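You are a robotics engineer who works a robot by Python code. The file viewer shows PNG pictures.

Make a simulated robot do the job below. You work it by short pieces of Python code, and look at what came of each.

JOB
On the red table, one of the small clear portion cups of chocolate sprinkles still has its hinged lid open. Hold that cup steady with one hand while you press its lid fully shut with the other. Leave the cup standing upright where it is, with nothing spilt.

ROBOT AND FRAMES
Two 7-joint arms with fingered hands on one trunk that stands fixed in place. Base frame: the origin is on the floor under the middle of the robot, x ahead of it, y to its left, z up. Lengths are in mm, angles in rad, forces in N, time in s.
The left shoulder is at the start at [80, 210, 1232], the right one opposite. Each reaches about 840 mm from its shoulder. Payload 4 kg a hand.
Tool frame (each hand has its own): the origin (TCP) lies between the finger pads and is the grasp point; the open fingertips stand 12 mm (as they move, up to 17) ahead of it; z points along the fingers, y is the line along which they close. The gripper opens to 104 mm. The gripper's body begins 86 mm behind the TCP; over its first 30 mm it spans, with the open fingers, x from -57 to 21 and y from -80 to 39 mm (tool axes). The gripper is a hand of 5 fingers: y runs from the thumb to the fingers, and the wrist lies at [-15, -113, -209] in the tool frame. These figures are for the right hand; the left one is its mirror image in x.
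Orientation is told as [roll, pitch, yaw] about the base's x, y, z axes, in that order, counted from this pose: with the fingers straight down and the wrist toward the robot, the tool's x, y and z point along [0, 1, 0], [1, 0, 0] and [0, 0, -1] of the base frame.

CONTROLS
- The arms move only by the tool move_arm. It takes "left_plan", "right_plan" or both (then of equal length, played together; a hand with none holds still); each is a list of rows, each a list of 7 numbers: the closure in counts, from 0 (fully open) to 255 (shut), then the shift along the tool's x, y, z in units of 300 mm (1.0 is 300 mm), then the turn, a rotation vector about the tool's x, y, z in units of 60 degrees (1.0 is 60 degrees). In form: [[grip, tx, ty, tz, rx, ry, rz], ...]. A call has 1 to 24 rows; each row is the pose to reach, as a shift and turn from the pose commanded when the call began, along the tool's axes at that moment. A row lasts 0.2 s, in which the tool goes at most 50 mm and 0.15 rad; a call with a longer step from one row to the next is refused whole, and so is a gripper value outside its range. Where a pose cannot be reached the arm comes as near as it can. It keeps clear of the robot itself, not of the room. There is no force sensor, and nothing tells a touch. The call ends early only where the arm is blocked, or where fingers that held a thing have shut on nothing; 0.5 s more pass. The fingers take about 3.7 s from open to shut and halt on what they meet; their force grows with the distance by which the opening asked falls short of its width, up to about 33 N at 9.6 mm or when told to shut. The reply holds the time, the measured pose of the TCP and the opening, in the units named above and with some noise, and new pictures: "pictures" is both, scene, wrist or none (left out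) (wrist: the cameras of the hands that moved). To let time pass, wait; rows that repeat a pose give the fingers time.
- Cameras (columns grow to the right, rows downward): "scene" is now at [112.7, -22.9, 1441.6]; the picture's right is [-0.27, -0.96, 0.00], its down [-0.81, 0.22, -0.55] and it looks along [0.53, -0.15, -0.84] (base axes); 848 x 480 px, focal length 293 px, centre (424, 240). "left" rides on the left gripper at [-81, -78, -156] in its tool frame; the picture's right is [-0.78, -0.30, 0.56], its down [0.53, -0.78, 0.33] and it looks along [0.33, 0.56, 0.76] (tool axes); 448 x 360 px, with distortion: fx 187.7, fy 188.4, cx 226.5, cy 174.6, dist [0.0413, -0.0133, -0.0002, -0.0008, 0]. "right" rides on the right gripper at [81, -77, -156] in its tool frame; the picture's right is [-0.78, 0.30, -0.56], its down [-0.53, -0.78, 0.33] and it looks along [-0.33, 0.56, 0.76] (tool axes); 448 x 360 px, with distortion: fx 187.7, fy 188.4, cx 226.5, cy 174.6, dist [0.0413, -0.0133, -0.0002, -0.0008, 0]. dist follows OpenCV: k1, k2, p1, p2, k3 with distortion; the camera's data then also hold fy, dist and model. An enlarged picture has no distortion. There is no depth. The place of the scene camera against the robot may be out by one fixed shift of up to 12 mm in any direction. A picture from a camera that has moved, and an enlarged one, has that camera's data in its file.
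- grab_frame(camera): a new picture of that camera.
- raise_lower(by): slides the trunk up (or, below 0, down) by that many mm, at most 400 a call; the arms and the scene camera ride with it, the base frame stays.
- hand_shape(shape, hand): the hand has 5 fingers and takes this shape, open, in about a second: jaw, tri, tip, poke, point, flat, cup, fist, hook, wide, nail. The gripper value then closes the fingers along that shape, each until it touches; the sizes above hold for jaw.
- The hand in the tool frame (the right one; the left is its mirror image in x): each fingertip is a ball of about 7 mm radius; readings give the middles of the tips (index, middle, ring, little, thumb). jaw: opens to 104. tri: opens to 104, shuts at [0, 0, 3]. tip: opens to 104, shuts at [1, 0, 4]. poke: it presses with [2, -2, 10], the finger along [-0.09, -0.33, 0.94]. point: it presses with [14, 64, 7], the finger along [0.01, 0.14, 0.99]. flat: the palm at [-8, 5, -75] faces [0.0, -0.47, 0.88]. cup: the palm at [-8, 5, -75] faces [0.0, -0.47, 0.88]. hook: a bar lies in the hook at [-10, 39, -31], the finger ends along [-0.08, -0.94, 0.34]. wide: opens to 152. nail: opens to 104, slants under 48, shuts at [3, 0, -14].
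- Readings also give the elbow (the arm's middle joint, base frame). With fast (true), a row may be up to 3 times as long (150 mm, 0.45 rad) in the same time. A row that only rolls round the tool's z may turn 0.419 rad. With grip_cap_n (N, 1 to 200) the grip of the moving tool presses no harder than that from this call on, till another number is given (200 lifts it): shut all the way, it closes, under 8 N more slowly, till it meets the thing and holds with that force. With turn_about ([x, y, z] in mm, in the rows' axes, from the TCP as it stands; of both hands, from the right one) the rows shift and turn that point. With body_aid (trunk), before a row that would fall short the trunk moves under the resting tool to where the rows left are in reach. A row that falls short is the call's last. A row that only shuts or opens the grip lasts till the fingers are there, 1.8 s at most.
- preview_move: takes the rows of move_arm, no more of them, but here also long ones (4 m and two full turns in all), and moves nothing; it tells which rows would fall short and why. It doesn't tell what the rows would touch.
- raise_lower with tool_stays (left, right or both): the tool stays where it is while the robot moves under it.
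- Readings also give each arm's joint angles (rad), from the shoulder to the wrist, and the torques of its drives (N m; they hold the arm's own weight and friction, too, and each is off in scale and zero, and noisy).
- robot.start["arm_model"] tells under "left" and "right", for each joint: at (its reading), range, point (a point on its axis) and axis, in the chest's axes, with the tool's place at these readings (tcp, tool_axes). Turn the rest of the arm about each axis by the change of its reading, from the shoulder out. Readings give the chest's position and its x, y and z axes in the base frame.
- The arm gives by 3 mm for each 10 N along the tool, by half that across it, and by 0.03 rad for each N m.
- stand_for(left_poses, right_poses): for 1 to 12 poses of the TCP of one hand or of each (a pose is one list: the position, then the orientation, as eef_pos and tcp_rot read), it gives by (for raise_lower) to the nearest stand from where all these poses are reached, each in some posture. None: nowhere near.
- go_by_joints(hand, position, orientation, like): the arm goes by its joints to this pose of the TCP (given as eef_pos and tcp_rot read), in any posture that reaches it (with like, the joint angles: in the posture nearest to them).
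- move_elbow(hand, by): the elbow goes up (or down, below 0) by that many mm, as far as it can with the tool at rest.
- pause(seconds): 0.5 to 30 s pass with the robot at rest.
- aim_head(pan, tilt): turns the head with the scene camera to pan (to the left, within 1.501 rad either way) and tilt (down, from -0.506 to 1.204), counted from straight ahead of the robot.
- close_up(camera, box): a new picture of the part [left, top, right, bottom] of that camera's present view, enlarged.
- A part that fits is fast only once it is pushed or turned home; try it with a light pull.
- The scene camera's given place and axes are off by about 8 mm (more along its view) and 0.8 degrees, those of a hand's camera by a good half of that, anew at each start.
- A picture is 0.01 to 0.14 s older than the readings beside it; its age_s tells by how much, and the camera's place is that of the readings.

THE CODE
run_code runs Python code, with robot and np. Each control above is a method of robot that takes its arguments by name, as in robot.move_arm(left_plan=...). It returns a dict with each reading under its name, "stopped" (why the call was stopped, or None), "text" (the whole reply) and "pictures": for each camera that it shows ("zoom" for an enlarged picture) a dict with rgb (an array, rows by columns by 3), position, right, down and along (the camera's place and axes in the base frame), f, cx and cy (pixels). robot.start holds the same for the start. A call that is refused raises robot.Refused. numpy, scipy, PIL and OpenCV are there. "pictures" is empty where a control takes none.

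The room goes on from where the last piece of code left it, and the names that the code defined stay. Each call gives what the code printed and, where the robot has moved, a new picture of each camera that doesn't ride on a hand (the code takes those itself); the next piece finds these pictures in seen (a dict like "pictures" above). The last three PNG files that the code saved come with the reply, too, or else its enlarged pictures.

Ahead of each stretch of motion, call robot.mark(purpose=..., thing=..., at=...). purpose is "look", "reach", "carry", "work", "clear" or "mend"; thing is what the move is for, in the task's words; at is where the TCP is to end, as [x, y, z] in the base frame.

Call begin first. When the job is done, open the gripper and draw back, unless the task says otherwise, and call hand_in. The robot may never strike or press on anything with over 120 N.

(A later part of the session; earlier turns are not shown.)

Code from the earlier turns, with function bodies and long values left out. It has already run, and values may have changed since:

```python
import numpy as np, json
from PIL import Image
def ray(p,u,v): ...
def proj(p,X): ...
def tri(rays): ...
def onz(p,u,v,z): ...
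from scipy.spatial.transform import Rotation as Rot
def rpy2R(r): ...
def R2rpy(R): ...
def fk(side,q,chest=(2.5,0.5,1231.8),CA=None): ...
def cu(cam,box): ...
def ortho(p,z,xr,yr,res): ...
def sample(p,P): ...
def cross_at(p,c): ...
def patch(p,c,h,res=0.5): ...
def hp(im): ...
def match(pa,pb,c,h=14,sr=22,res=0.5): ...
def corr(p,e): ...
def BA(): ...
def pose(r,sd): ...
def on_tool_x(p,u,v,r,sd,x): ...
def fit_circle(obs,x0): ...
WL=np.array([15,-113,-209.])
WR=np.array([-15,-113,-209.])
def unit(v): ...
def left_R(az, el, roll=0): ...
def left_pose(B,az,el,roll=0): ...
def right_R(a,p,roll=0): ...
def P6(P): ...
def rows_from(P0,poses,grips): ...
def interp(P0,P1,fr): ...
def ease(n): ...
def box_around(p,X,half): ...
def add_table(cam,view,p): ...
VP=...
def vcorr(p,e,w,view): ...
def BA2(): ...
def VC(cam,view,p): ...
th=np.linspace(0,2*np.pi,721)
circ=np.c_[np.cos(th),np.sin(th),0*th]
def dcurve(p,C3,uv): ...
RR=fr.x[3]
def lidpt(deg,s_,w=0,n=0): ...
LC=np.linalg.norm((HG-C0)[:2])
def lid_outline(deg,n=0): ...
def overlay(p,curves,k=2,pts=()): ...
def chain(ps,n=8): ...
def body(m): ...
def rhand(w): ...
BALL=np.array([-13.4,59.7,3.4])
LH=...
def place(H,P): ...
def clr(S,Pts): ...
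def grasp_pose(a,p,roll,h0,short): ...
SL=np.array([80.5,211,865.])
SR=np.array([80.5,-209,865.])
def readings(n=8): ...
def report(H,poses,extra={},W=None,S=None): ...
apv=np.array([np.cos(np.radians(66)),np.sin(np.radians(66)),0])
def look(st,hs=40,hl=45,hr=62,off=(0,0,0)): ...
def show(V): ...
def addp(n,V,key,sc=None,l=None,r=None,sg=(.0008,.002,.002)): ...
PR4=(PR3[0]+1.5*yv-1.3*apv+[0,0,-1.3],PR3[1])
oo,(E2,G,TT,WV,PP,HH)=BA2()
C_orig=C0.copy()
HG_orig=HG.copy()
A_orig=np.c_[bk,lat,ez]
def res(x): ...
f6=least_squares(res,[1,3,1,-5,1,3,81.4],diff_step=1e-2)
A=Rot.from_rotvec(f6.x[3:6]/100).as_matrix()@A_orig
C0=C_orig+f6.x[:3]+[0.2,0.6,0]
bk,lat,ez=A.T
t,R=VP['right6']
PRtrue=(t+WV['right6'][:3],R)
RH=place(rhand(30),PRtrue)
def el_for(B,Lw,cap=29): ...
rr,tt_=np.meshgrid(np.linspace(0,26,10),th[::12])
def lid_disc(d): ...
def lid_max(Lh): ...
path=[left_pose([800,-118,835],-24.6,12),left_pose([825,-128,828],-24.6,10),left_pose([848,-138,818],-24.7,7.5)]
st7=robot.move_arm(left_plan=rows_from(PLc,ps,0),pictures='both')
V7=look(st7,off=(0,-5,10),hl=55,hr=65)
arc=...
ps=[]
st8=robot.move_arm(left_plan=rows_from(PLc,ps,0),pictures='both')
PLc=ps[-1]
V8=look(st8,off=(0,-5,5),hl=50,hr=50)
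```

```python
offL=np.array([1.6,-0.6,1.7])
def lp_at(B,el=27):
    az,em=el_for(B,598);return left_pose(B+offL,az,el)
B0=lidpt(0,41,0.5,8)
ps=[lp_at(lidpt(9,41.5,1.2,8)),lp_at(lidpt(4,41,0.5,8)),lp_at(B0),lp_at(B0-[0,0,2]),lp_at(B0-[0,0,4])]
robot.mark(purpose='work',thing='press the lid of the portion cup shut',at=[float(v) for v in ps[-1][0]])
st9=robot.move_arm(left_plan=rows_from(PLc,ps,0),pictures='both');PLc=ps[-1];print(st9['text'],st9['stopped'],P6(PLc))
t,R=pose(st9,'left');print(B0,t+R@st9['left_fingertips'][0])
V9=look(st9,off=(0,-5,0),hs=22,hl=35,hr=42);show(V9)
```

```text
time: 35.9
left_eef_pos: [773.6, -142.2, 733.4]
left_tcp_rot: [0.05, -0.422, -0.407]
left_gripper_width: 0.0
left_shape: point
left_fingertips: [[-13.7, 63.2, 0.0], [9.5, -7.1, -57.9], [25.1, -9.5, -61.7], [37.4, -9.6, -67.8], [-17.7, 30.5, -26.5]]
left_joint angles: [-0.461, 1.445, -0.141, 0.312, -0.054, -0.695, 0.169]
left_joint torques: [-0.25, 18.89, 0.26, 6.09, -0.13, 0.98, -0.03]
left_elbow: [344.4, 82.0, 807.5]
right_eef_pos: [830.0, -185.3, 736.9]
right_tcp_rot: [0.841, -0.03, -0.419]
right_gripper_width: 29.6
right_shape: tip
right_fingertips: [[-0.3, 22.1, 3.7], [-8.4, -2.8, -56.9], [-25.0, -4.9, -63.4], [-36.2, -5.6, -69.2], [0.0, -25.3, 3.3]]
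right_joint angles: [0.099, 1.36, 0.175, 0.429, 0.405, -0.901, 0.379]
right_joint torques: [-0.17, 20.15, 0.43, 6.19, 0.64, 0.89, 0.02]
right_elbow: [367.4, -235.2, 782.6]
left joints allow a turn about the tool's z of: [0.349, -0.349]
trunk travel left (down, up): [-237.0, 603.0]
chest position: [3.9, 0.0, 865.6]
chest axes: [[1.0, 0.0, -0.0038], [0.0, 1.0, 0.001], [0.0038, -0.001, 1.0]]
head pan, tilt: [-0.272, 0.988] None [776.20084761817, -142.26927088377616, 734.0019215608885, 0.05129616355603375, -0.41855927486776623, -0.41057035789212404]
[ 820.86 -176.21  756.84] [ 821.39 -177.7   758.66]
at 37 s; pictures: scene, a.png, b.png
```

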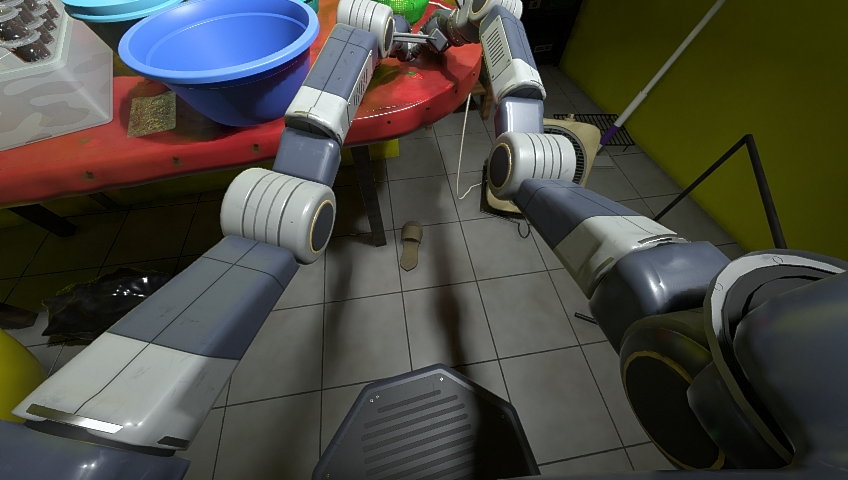

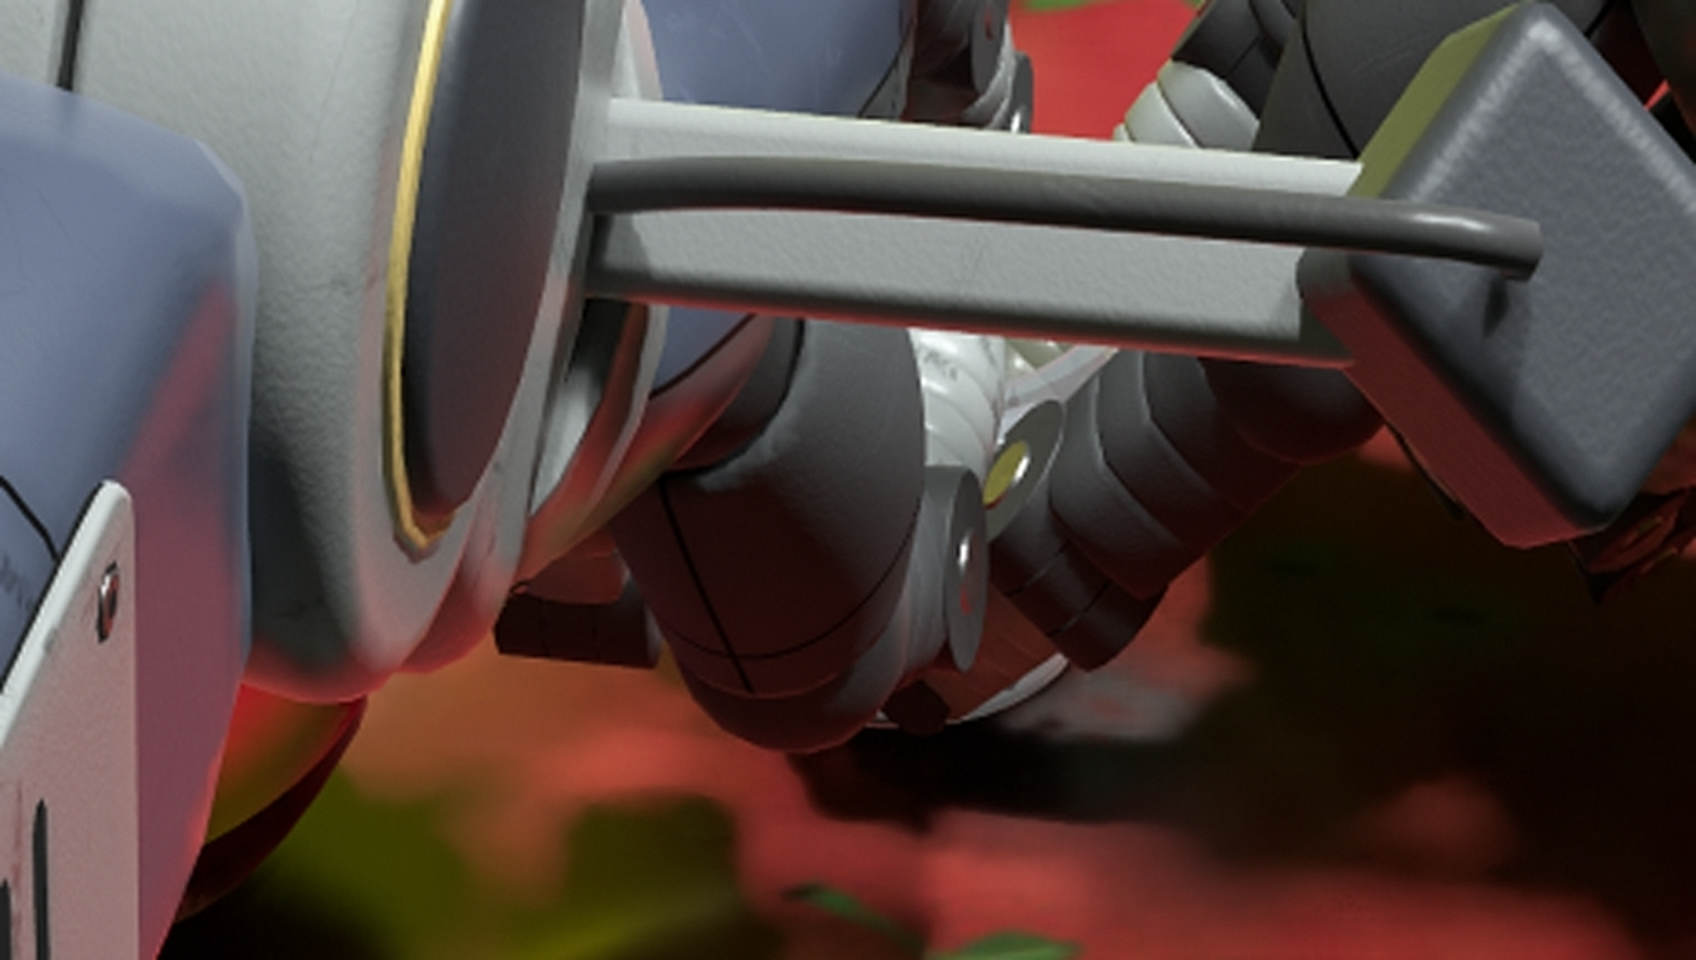

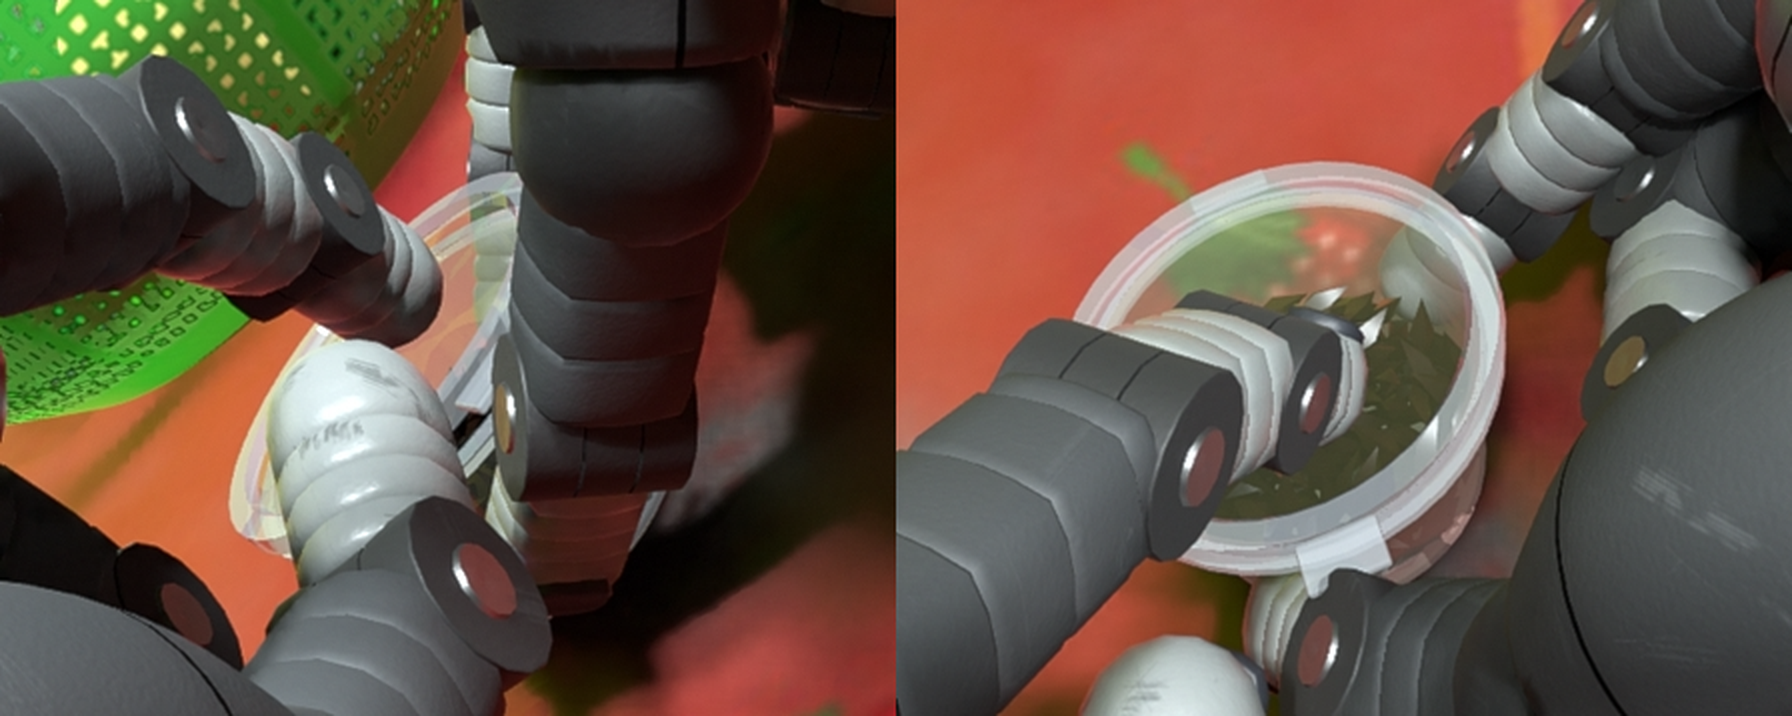

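```python
ps=[lp_at(B0-[0,0,6.5]),lp_at(B0-[0,0,9])]
robot.mark(purpose='work',thing='press the lid of the portion cup shut',at=[float(v) for v in ps[-1][0]])
st10=robot.move_arm(left_plan=rows_from(PLc,ps,0),pictures='both');PLc=ps[-1];print(st10['text'],st10['stopped'],P6(PLc))
t,R=pose(st10,'left');print(B0,t+R@st10['left_fingertips'][0])
V10=look(st10,off=(0,-5,0),hs=22,hl=35,hr=42);show(V10)
```

```text
time: 38.0
left_eef_pos: [774.7, -142.5, 731.6]
left_tcp_rot: [0.049, -0.428, -0.41]
left_gripper_width: 0.0
left_shape: point
left_fingertips: [[-14.0, 64.7, -1.5], [9.5, -7.1, -57.9], [25.1, -9.5, -61.7], [37.4, -9.6, -67.8], [-17.7, 30.5, -26.5]]
left_joint angles: [-0.461, 1.431, -0.143, 0.325, -0.056, -0.688, 0.171]
left_joint torques: [0.54, 15.92, 0.16, 5.15, -0.14, 0.38, -0.05]
left_elbow: [346.3, 79.9, 800.9]
right_eef_pos: [830.0, -185.2, 736.9]
right_tcp_rot: [0.841, -0.03, -0.419]
right_gripper_width: 29.6
right_shape: tip
right_fingertips: [[-0.3, 22.1, 3.7], [-8.4, -2.8, -56.9], [-25.0, -4.9, -63.4], [-36.2, -5.6, -69.2], [0.0, -25.3, 3.3]]
right_joint angles: [0.099, 1.36, 0.175, 0.428, 0.405, -0.899, 0.379]
right_joint torques: [-0.33, 20.61, 0.35, 6.11, 0.74, 0.97, 0.01]
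right_elbow: [367.4, -235.2, 782.6]
left joints allow a turn about the tool's z of: [0.349, -0.349]
trunk travel left (down, up): [-237.0, 603.0]
chest position: [3.7, 0.0, 865.6]
chest axes: [[1.0, 0.0, -0.0035], [0.0, 1.0, 0.0009], [0.0035, -0.0009, 1.0]]
head pan, tilt: [-0.272, 0.988] None [776.20084761817, -142.26927088377616, 729.0019215608885, 0.05129616355603375, -0.41855927486776623, -0.41057035789212404]
[ 820.86 -176.21  756.84] [ 822.77 -178.72  759.19]
at 38 s; pictures: scene, a.png, b.png
```

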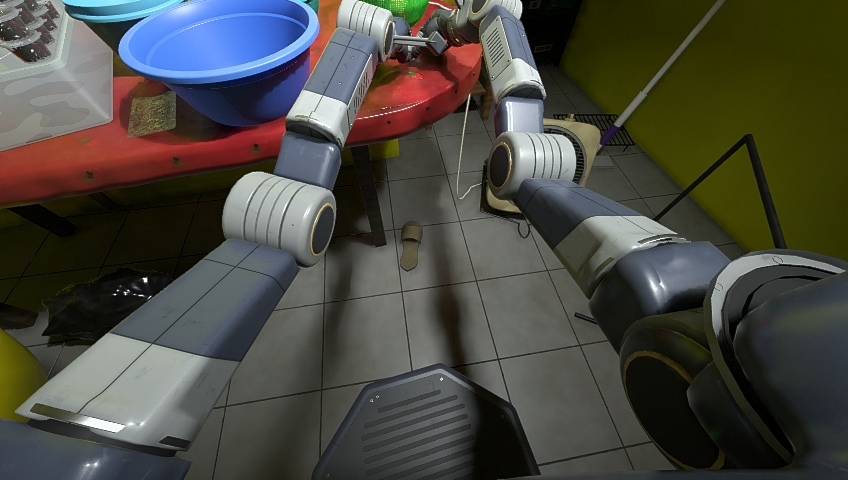

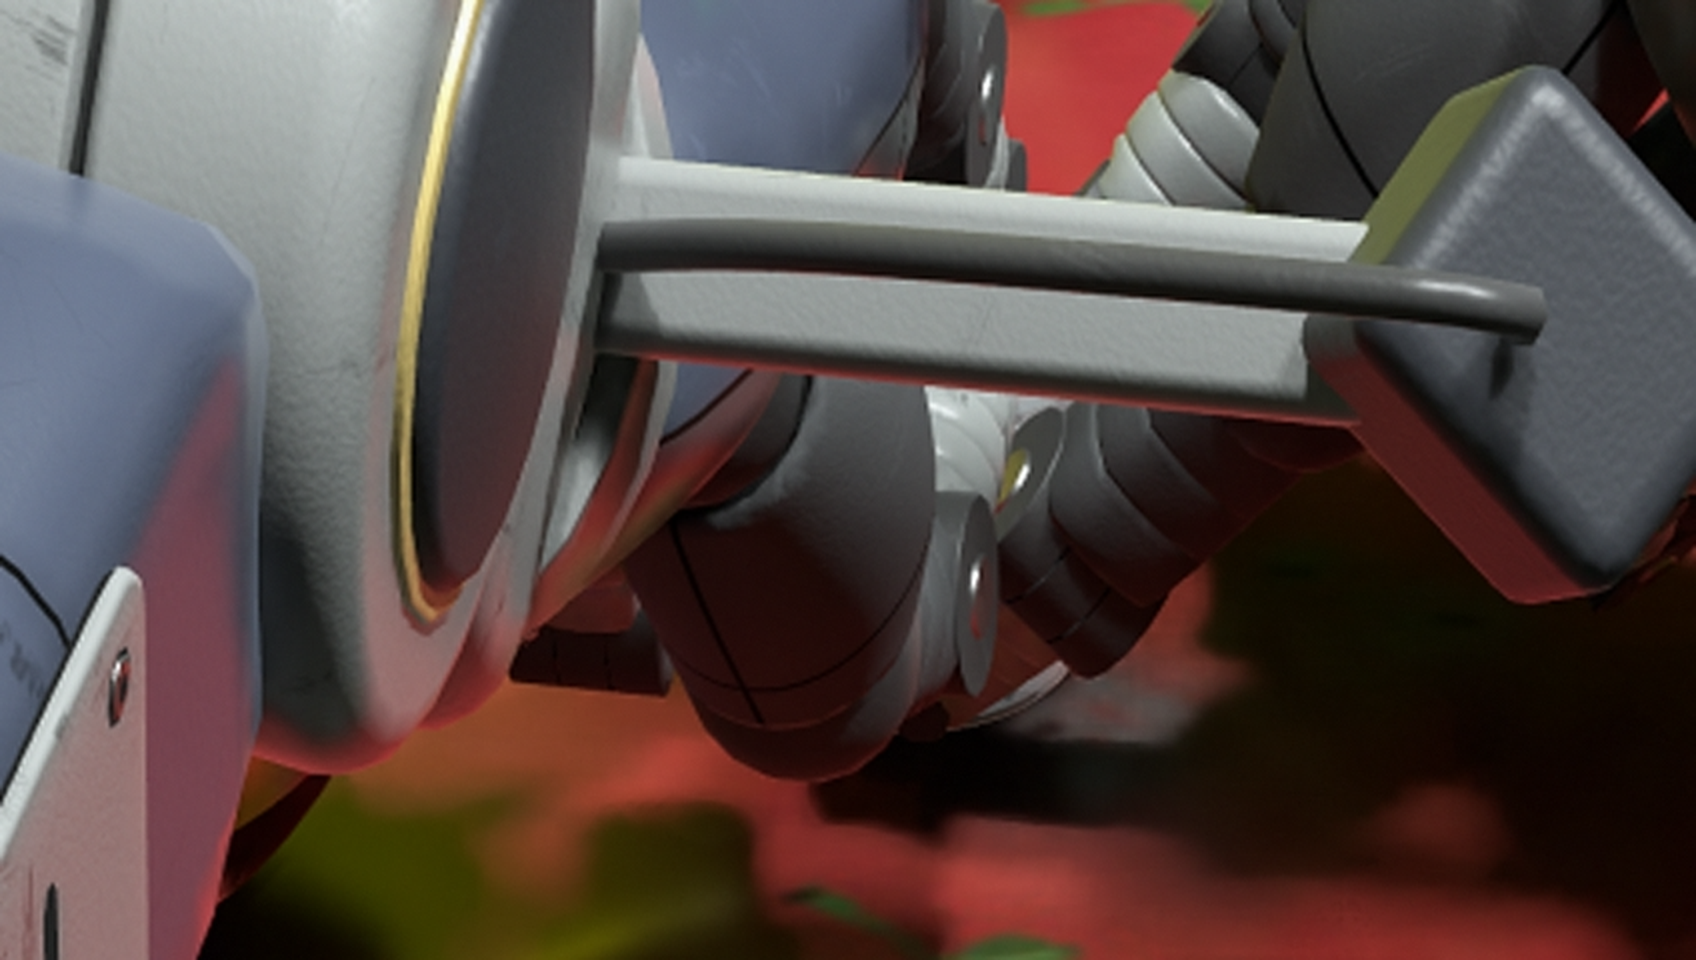

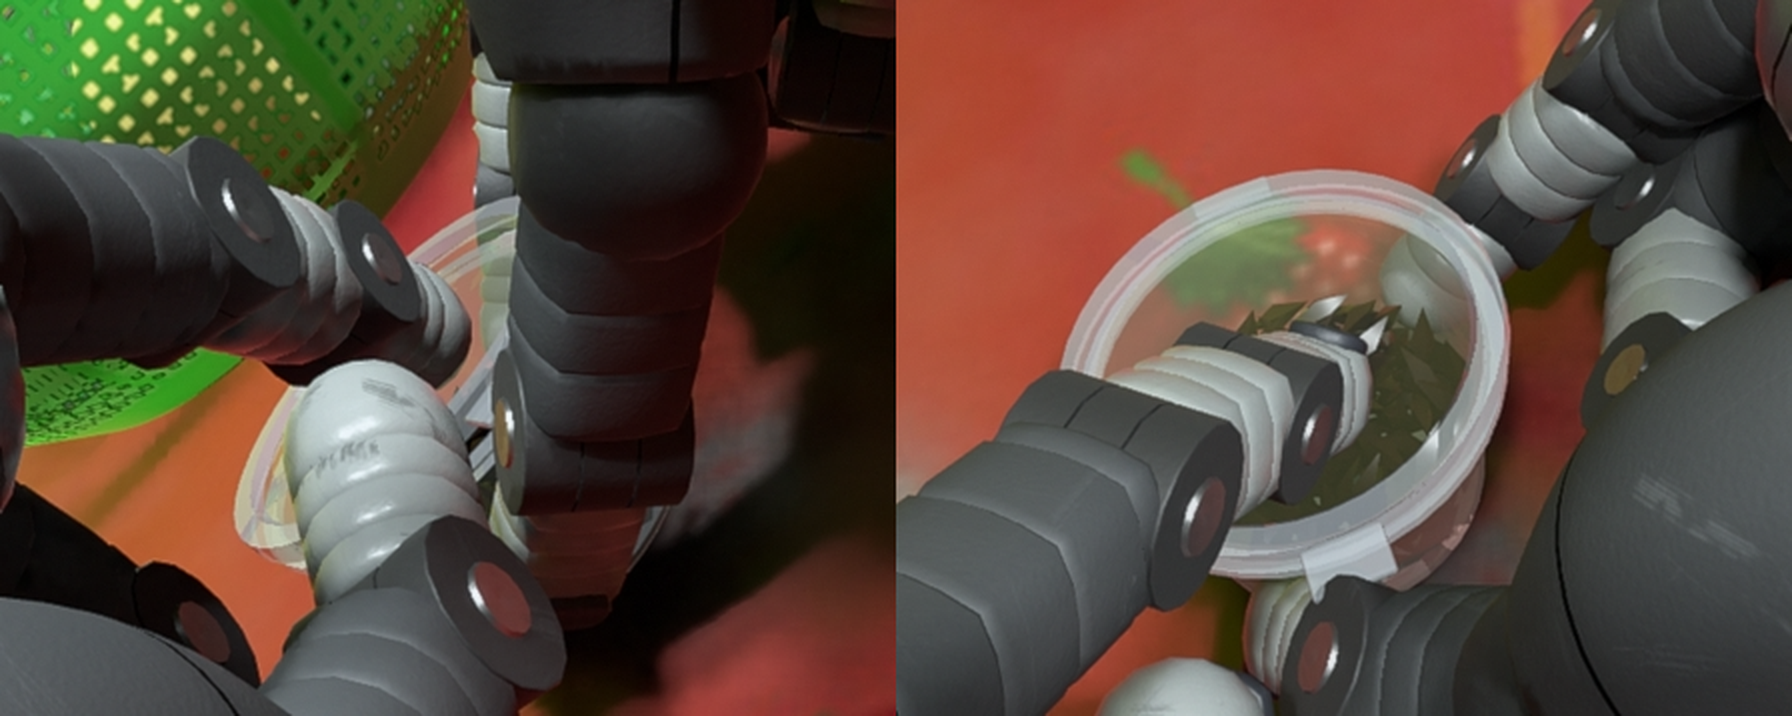

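```python
ps=[lp_at(B0-[0.5,-0.3,12],27.7),lp_at(B0-[1,-0.6,15],28.4)]
st11=robot.move_arm(left_plan=rows_from(PLc,ps,0),pictures='both');PLc=ps[-1];print(st11['text'],st11['stopped'],P6(PLc))
t,R=pose(st11,'left');print(B0,t+R@st11['left_fingertips'][0],t+R@st11['left_fingertips'][4],clr(place(LH,(t,R))['thumb'],RH['thumb']))
V11=look(st11,off=(0,-5,0),hs=22,hl=35,hr=42);show(V11)
```

```text
time: 39.1
left_eef_pos: [774.4, -141.9, 728.1]
left_tcp_rot: [0.053, -0.411, -0.413]
left_gripper_width: 0.0
left_shape: point
left_fingertips: [[-14.4, 65.3, -1.2], [9.5, -7.1, -57.9], [25.1, -9.5, -61.7], [37.4, -9.6, -67.8], [-17.7, 30.5, -26.5]]
left_joint angles: [-0.463, 1.447, -0.141, 0.295, -0.051, -0.691, 0.161]
left_joint torques: [-0.25, 14.63, -0.11, 4.07, -0.2, -0.36, -0.07]
left_elbow: [346.7, 80.8, 810.6]
right_eef_pos: [829.8, -185.2, 736.8]
right_tcp_rot: [0.842, -0.03, -0.417]
right_gripper_width: 28.4
right_shape: tip
right_fingertips: [[-0.3, 22.1, 3.7], [-9.0, -2.9, -56.3], [-25.0, -4.9, -63.4], [-36.2, -5.6, -69.2], [0.0, -25.3, 3.3]]
right_joint angles: [0.099, 1.358, 0.175, 0.428, 0.405, -0.899, 0.379]
right_joint torques: [-0.23, 20.66, 0.41, 7.1, 0.89, 1.16, 0.07]
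right_elbow: [367.4, -235.2, 782.6]
left joints allow a turn about the tool's z of: [0.349, -0.349]
trunk travel left (down, up): [-237.0, 603.0]
chest position: [3.6, -0.1, 865.6]
chest axes: [[1.0, -0.0001, -0.0034], [0.0001, 1.0, 0.001], [0.0034, -0.001, 1.0]]
head pan, tilt: [-0.272, 0.988] None [774.7685105283504, -141.44846216959309, 724.400783237575, 0.0531815529237627, -0.39418611158352546, -0.4112338955565463]
[ 820.86 -176.21  756.84] [ 823.27 -179.09  754.59] [ 783.01 -166.5   763.68] 6.914049323767319
at 39 s; pictures: scene, a.png, b.png
```

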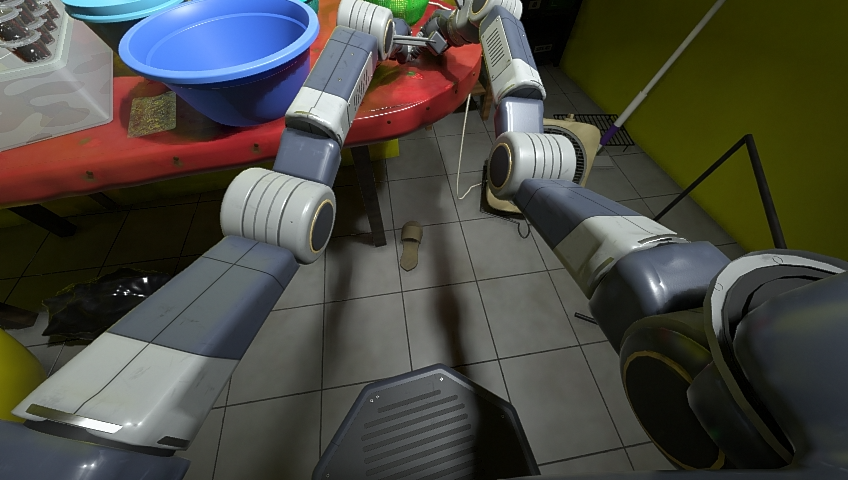

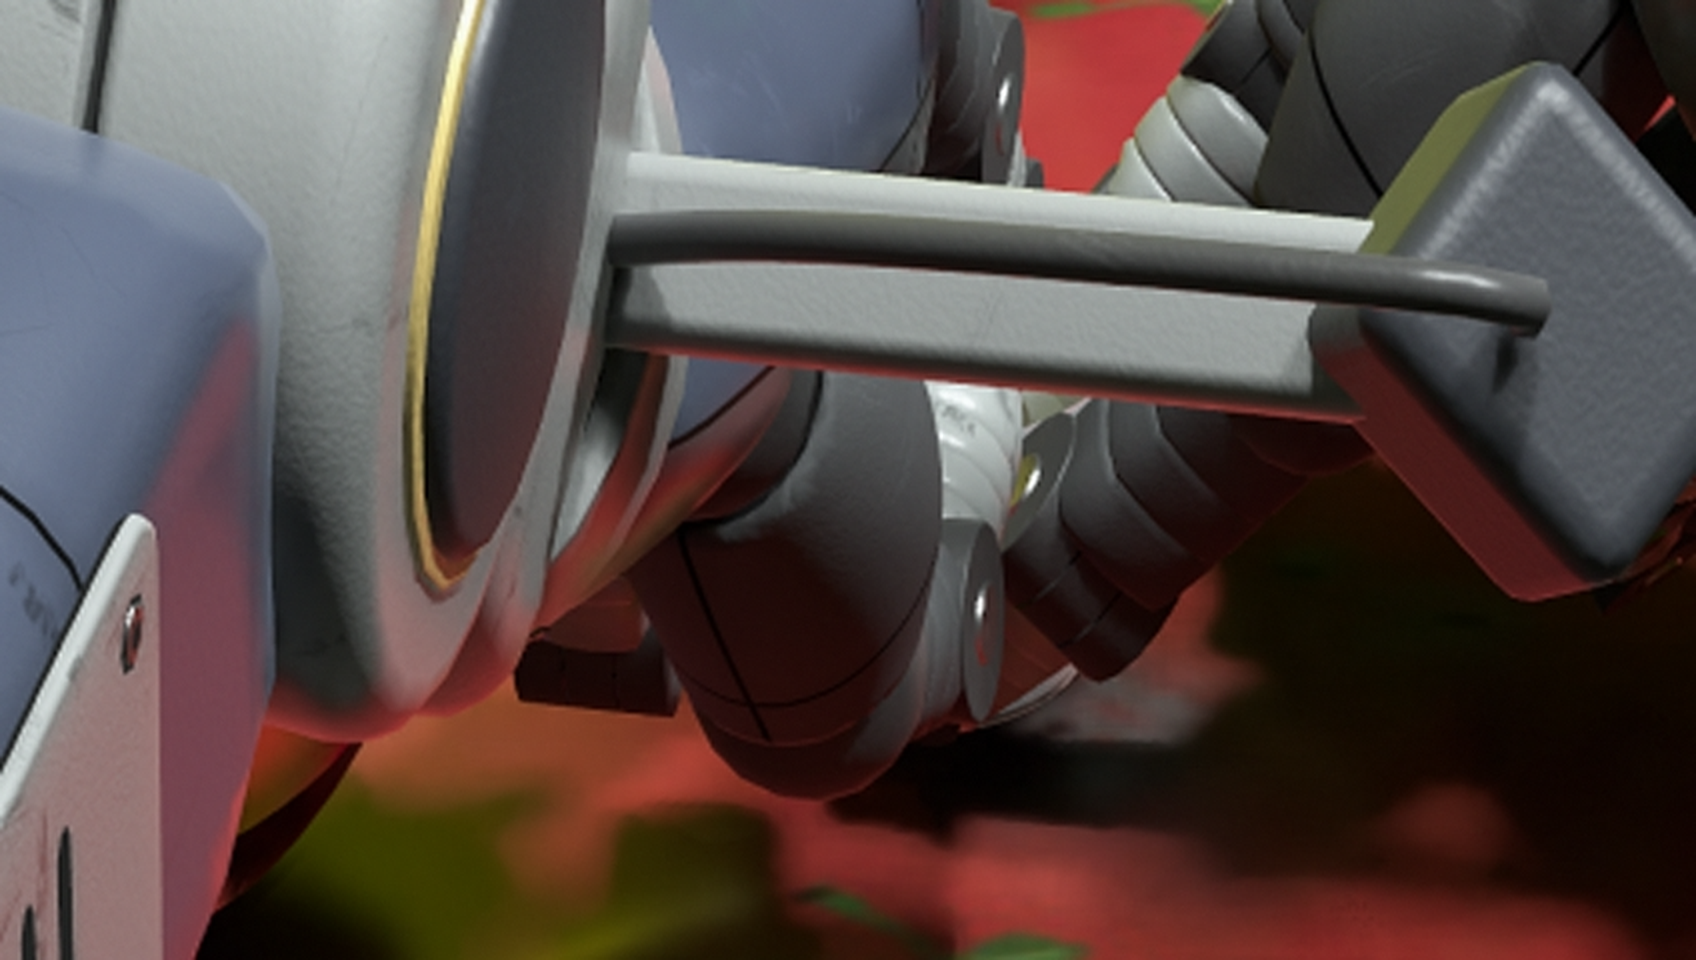

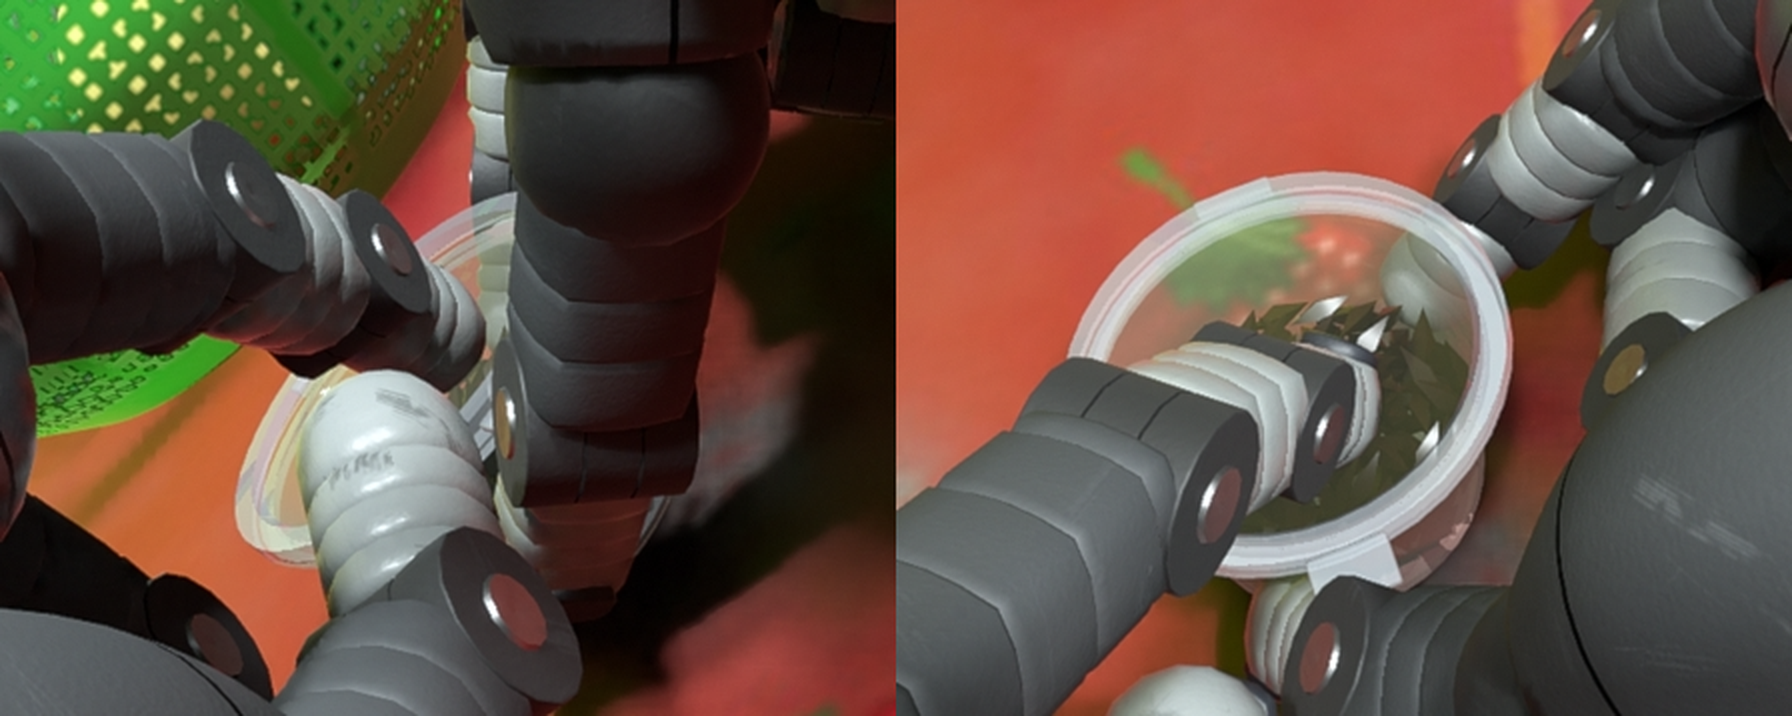

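```python
ps=[lp_at(B0-[1.8,-1.2,17.5],28.7),lp_at(B0-[2.5,-1.8,19.5],29)]
st12=robot.move_arm(left_plan=rows_from(PLc,ps,0),pictures='both');PLc=ps[-1];print(st12['text'],st12['stopped'],P6(PLc))
t,R=pose(st12,'left');print(B0,t+R@st12['left_fingertips'][0],t+R@st12['left_fingertips'][4],clr(place(LH,(t,R))['thumb'],RH['thumb']))
V12=look(st12,off=(0,-5,0),hs=22,hl=35,hr=42)
Image.fromarray(np.hstack([V12['left']['rgb'],V12['right']['rgb']])).resize((1792,716),Image.LANCZOS).save('b.png')
```

```text
time: 40.0
left_eef_pos: [772.9, -142.4, 728.1]
left_tcp_rot: [0.045, -0.413, -0.412]
left_gripper_width: 0.0
left_shape: point
left_fingertips: [[-13.7, 66.1, -1.2], [9.5, -7.1, -57.9], [25.1, -9.5, -61.7], [37.4, -9.6, -67.8], [-17.7, 30.5, -26.5]]
left_joint angles: [-0.461, 1.436, -0.136, 0.314, -0.044, -0.696, 0.157]
left_joint torques: [0.52, 11.4, 0.01, 2.27, -0.1, -1.11, -0.24]
left_elbow: [344.5, 81.4, 806.8]
right_eef_pos: [829.7, -185.1, 736.9]
right_tcp_rot: [0.843, -0.028, -0.418]
right_gripper_width: 28.4
right_shape: tip
right_fingertips: [[0.0, 22.0, 4.7], [-9.2, -4.6, -54.2], [-25.1, -5.7, -62.5], [-36.6, -7.6, -67.3], [0.0, -25.3, 3.3]]
right_joint angles: [0.099, 1.358, 0.175, 0.428, 0.405, -0.897, 0.379]
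right_joint torques: [-0.49, 21.58, 0.69, 6.41, 0.96, 1.24, 0.04]
right_elbow: [367.4, -235.2, 782.6]
left joints allow a turn about the tool's z of: [0.349, -0.349]
trunk travel left (down, up): [-237.0, 603.0]
chest position: [3.2, 0.0, 865.6]
chest axes: [[1.0, 0.0, -0.0029], [0.0, 1.0, 0.0009], [0.0029, -0.0009, 1.0]]
head pan, tilt: [-0.272, 0.988] None [773.0783120855459, -140.17781131336534, 720.5038415967308, 0.05397779419006449, -0.3837400856894624, -0.41109339228769204]
[ 820.86 -176.21  756.84] [ 822.66 -179.14  755.16] [ 781.5  -166.75  763.86] 7.516057573858561
at 40 s; pictures: scene, b.png
```

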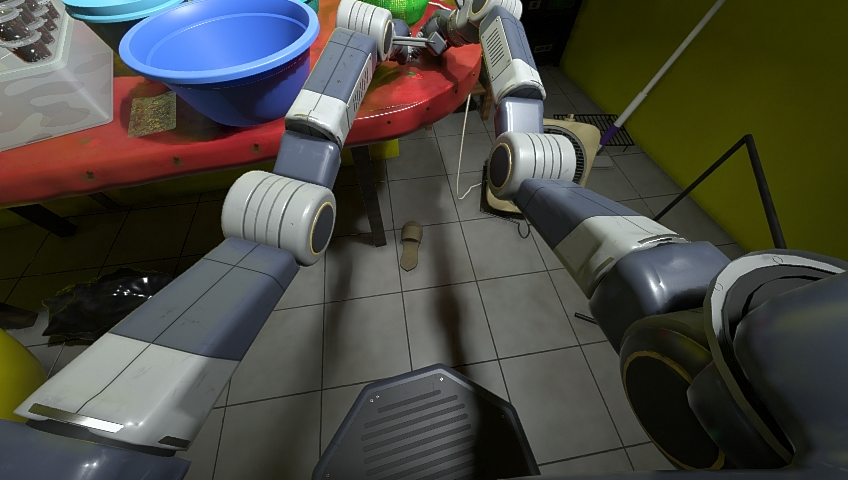

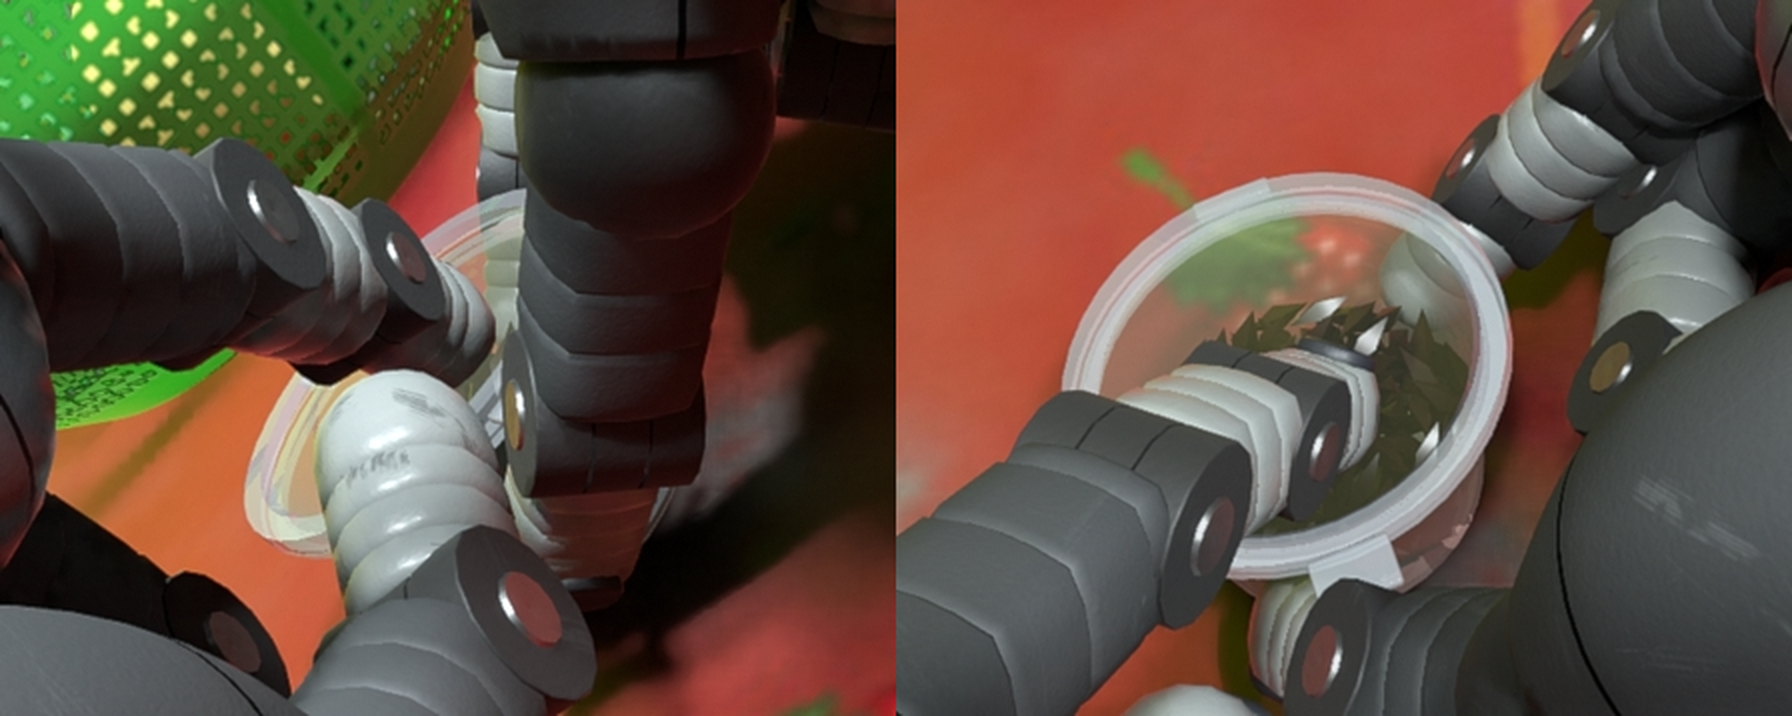

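```python
ps=[lp_at(B0-[1.5,-1,11],28.2),lp_at(B0+[-1,1,2],27.2),lp_at(B0+[-4,4,18],26),left_pose([803,-158,795],-27,24.5),left_pose([778,-135,817],-26.3,23),left_pose([750,-112,836],-25.5,21.5),left_pose([731,-97,847],-25,20.4),left_pose([725,-92,850],-24.8,20)]
print(report(LH,ps,{},WL,SL))
robot.mark(purpose='clear',thing='lid of the portion cup',at=[float(v) for v in ps[-1][0]])
st13=robot.move_arm(left_plan=rows_from(PLc,ps,0),pictures='both');PLc=ps[-1];print(st13['text'],st13['stopped'])
V13=look(st13,off=(0,0,-8),hs=20,hl=24,hr=42);show(V13)
```

```text
{'bowl': 42.9, 'colander': 110.0, 'spoon': 38.3, 'rim': 2.9, 'table': 19.7}
time: 42.8
left_eef_pos: [677.8, -60.9, 823.2]
left_tcp_rot: [0.047, -0.534, -0.358]
left_gripper_width: 0.0
left_shape: point
left_fingertips: [[-14.2, 61.4, -0.4], [9.5, -7.1, -57.9], [25.1, -9.5, -61.7], [37.4, -9.6, -67.8], [-17.7, 30.5, -26.5]]
left_joint angles: [-0.368, 1.114, -0.129, 1.286, -0.058, -1.222, 0.124]
left_joint torques: [-0.23, 16.92, 0.4, 4.97, -0.23, 1.28, 0.06]
left_elbow: [322.9, 118.4, 713.6]
right_eef_pos: [830.0, -185.1, 737.2]
right_tcp_rot: [0.843, -0.028, -0.418]
right_gripper_width: 28.4
right_shape: tip
right_fingertips: [[0.0, 22.0, 4.7], [-9.2, -4.6, -54.2], [-24.8, -6.3, -61.0], [-35.5, -7.8, -66.1], [1.6, -25.7, 3.1]]
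right_joint angles: [0.099, 1.36, 0.175, 0.429, 0.405, -0.901, 0.379]
right_joint torques: [-0.01, 19.23, 0.41, 5.86, 0.62, 0.96, -0.03]
right_elbow: [367.4, -235.2, 782.6]
left joints allow a turn about the tool's z of: [1.745, -1.745]
trunk travel left (down, up): [-237.0, 603.0]
chest position: [3.9, 0.1, 865.6]
chest axes: [[1.0, 0.0, -0.0038], [0.0, 1.0, 0.0008], [0.0038, -0.0008, 1.0]]
head pan, tilt: [-0.272, 0.988] None
at 43 s; pictures: scene, a.png, b.png
```

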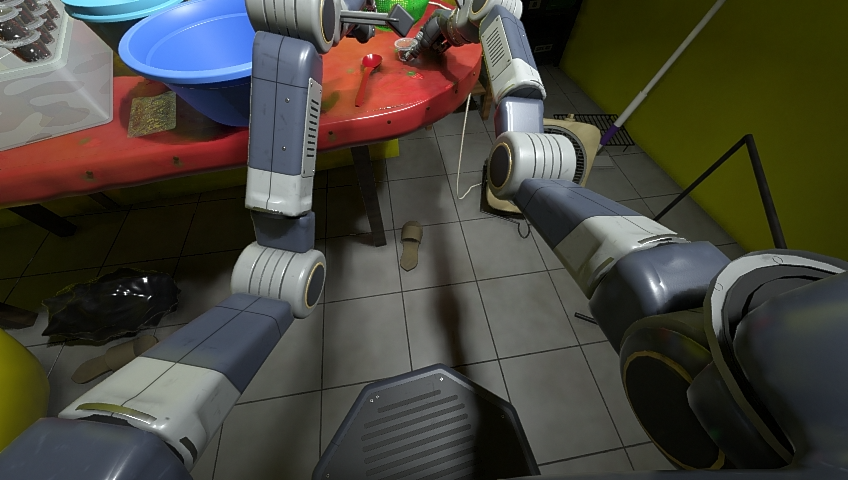

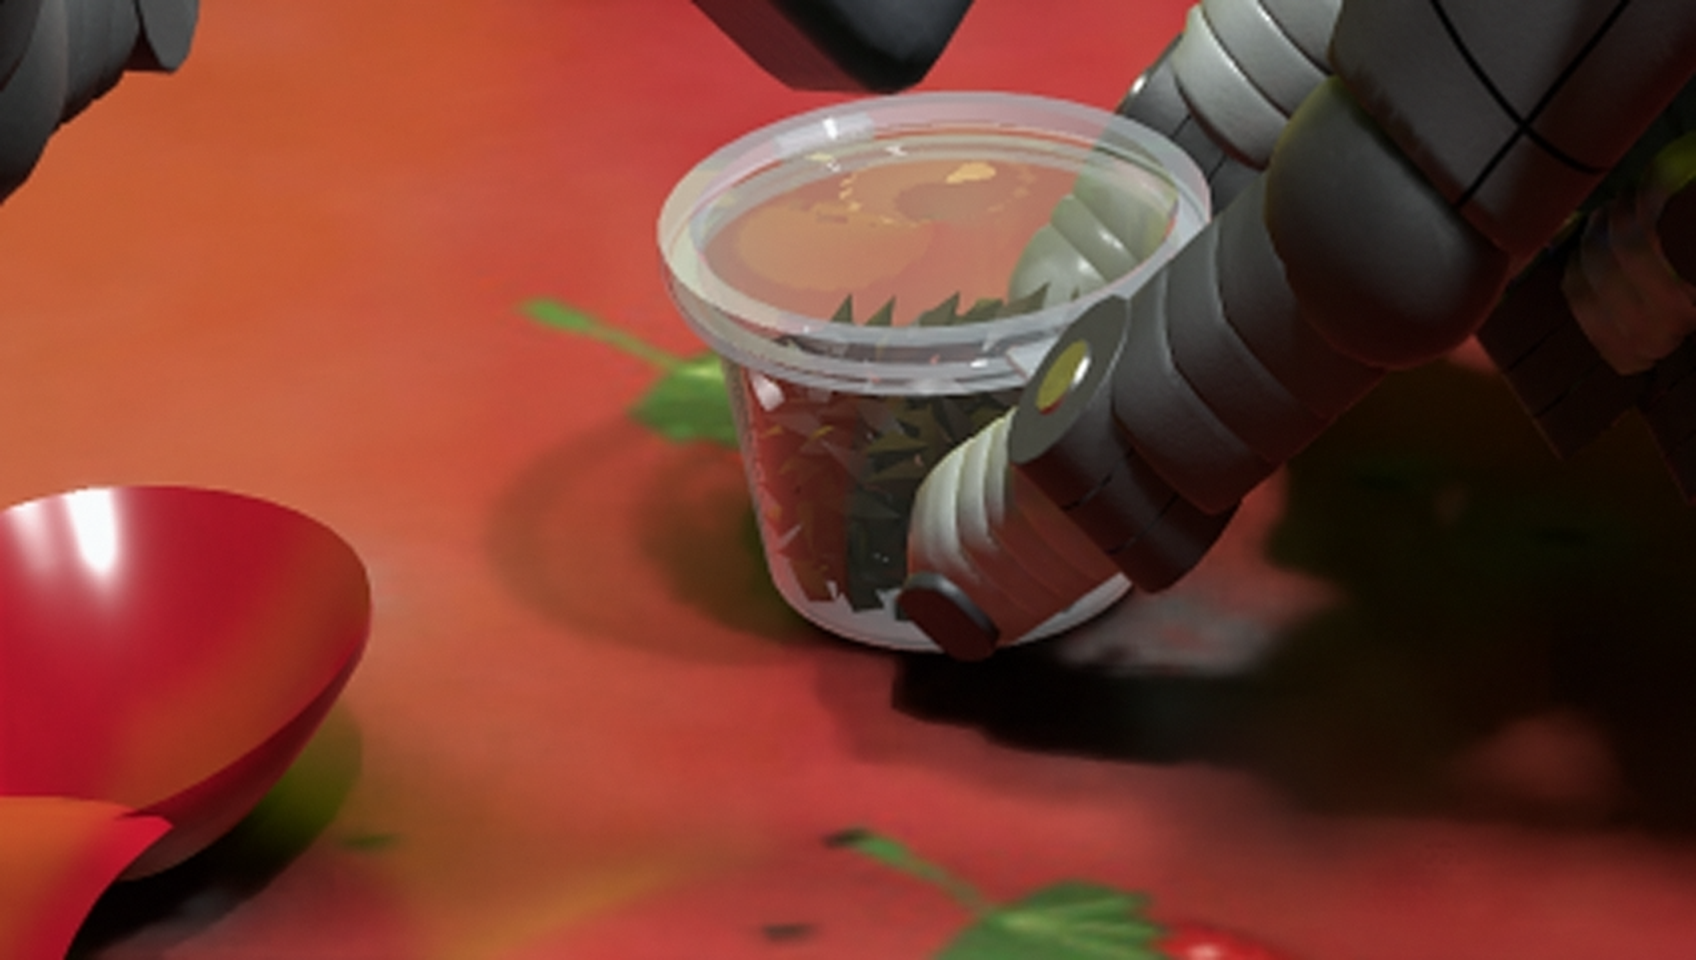

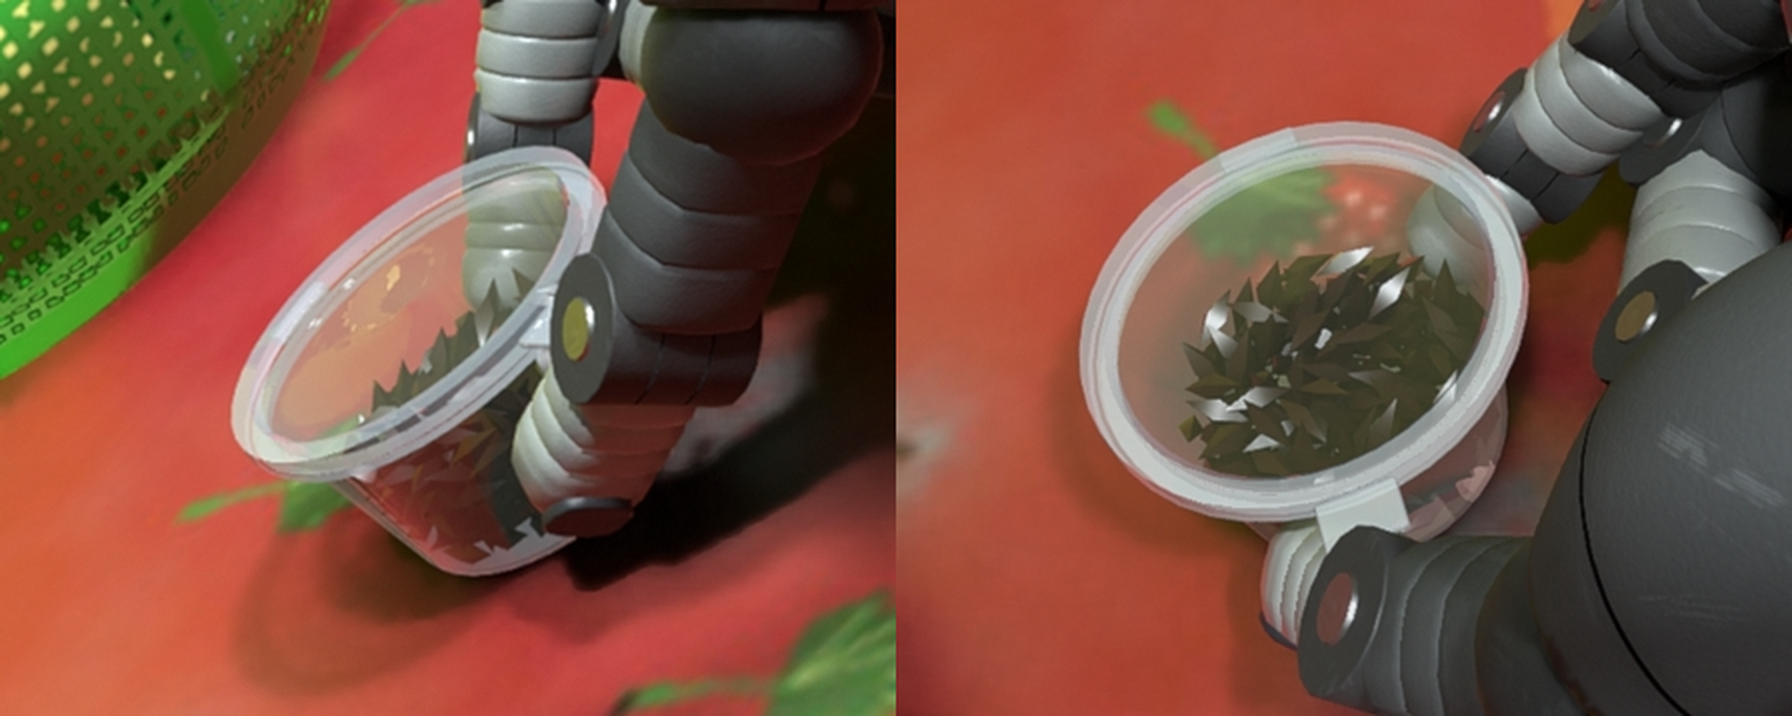

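```python
offs=[(0,0),(6,2),(20,8),(40,22),(62,45),(82,70),(95,88),(100,95)]
ps=[(PR4[0]-a*apv+np.array([-0.3*h,0,h]),PR4[1]) for a,h in offs]
print([round(float(np.linalg.norm(P[0]+P[1]@WR-SR))) for P in ps],report(rhand(66),ps,{'lid':lid_outline(0,2)},WR,SR))
robot.mark(purpose='clear',thing='shut portion cup of chocolate sprinkles',at=[float(v) for v in ps[-1][0]])
st14=robot.move_arm(right_plan=rows_from(PR4,ps,[88,60,40,20,0,0,0,0]),pictures='both');print(st14['text'],st14['stopped'])
V14=look(st14,off=(0,0,-8),hs=20,hl=24,hr=30);show(V14)
W14=cu('scene',[300,0,500,130]);Image.fromarray(W14['rgb']).save('c.png')
```

```text
[581, 579, 574, 565, 555, 548, 543, 542] {'bowl': 178.2, 'colander': 70.5, 'spoon': 53.6, 'rim': 6.5, 'lid': 6.8, 'table': 2.7}
time: 45.9
left_eef_pos: [677.9, -61.4, 823.2]
left_tcp_rot: [0.047, -0.534, -0.358]
left_gripper_width: 0.0
left_shape: point
left_fingertips: [[-14.2, 61.4, -0.4], [9.5, -7.1, -57.9], [25.1, -9.5, -61.7], [37.4, -9.6, -67.8], [-17.7, 30.5, -26.5]]
left_joint angles: [-0.368, 1.114, -0.129, 1.285, -0.058, -1.22, 0.124]
left_joint torques: [0.03, 16.2, 0.6, 5.01, -0.16, 1.23, -0.01]
left_elbow: [327.0, 119.0, 715.2]
right_eef_pos: [760.7, -277.5, 831.4]
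right_tcp_rot: [0.843, -0.028, -0.418]
right_gripper_width: 100.2
right_shape: tip
right_fingertips: [[-0.1, 55.3, 2.6], [-9.1, -3.5, -47.0], [-24.6, -7.2, -55.3], [-36.6, -7.8, -61.4], [-0.5, -59.7, 2.2]]
right_joint angles: [0.248, 1.36, 0.201, 0.789, 0.429, -1.314, 0.401]
right_joint torques: [0.12, 18.61, 0.11, 4.71, 0.72, 1.01, -0.07]
right_elbow: [360.6, -276.6, 785.2]
right joints allow a turn about the tool's z of: [0.873, -0.873]
trunk travel left (down, up): [-237.0, 603.0]
chest position: [3.7, -0.1, 865.6]
chest axes: [[1.0, 0.0, -0.0036], [0.0, 1.0, 0.001], [0.0036, -0.001, 1.0]]
head pan, tilt: [-0.272, 0.988] None
at 46 s; pictures: scene, a.png, b.png, c.png
```

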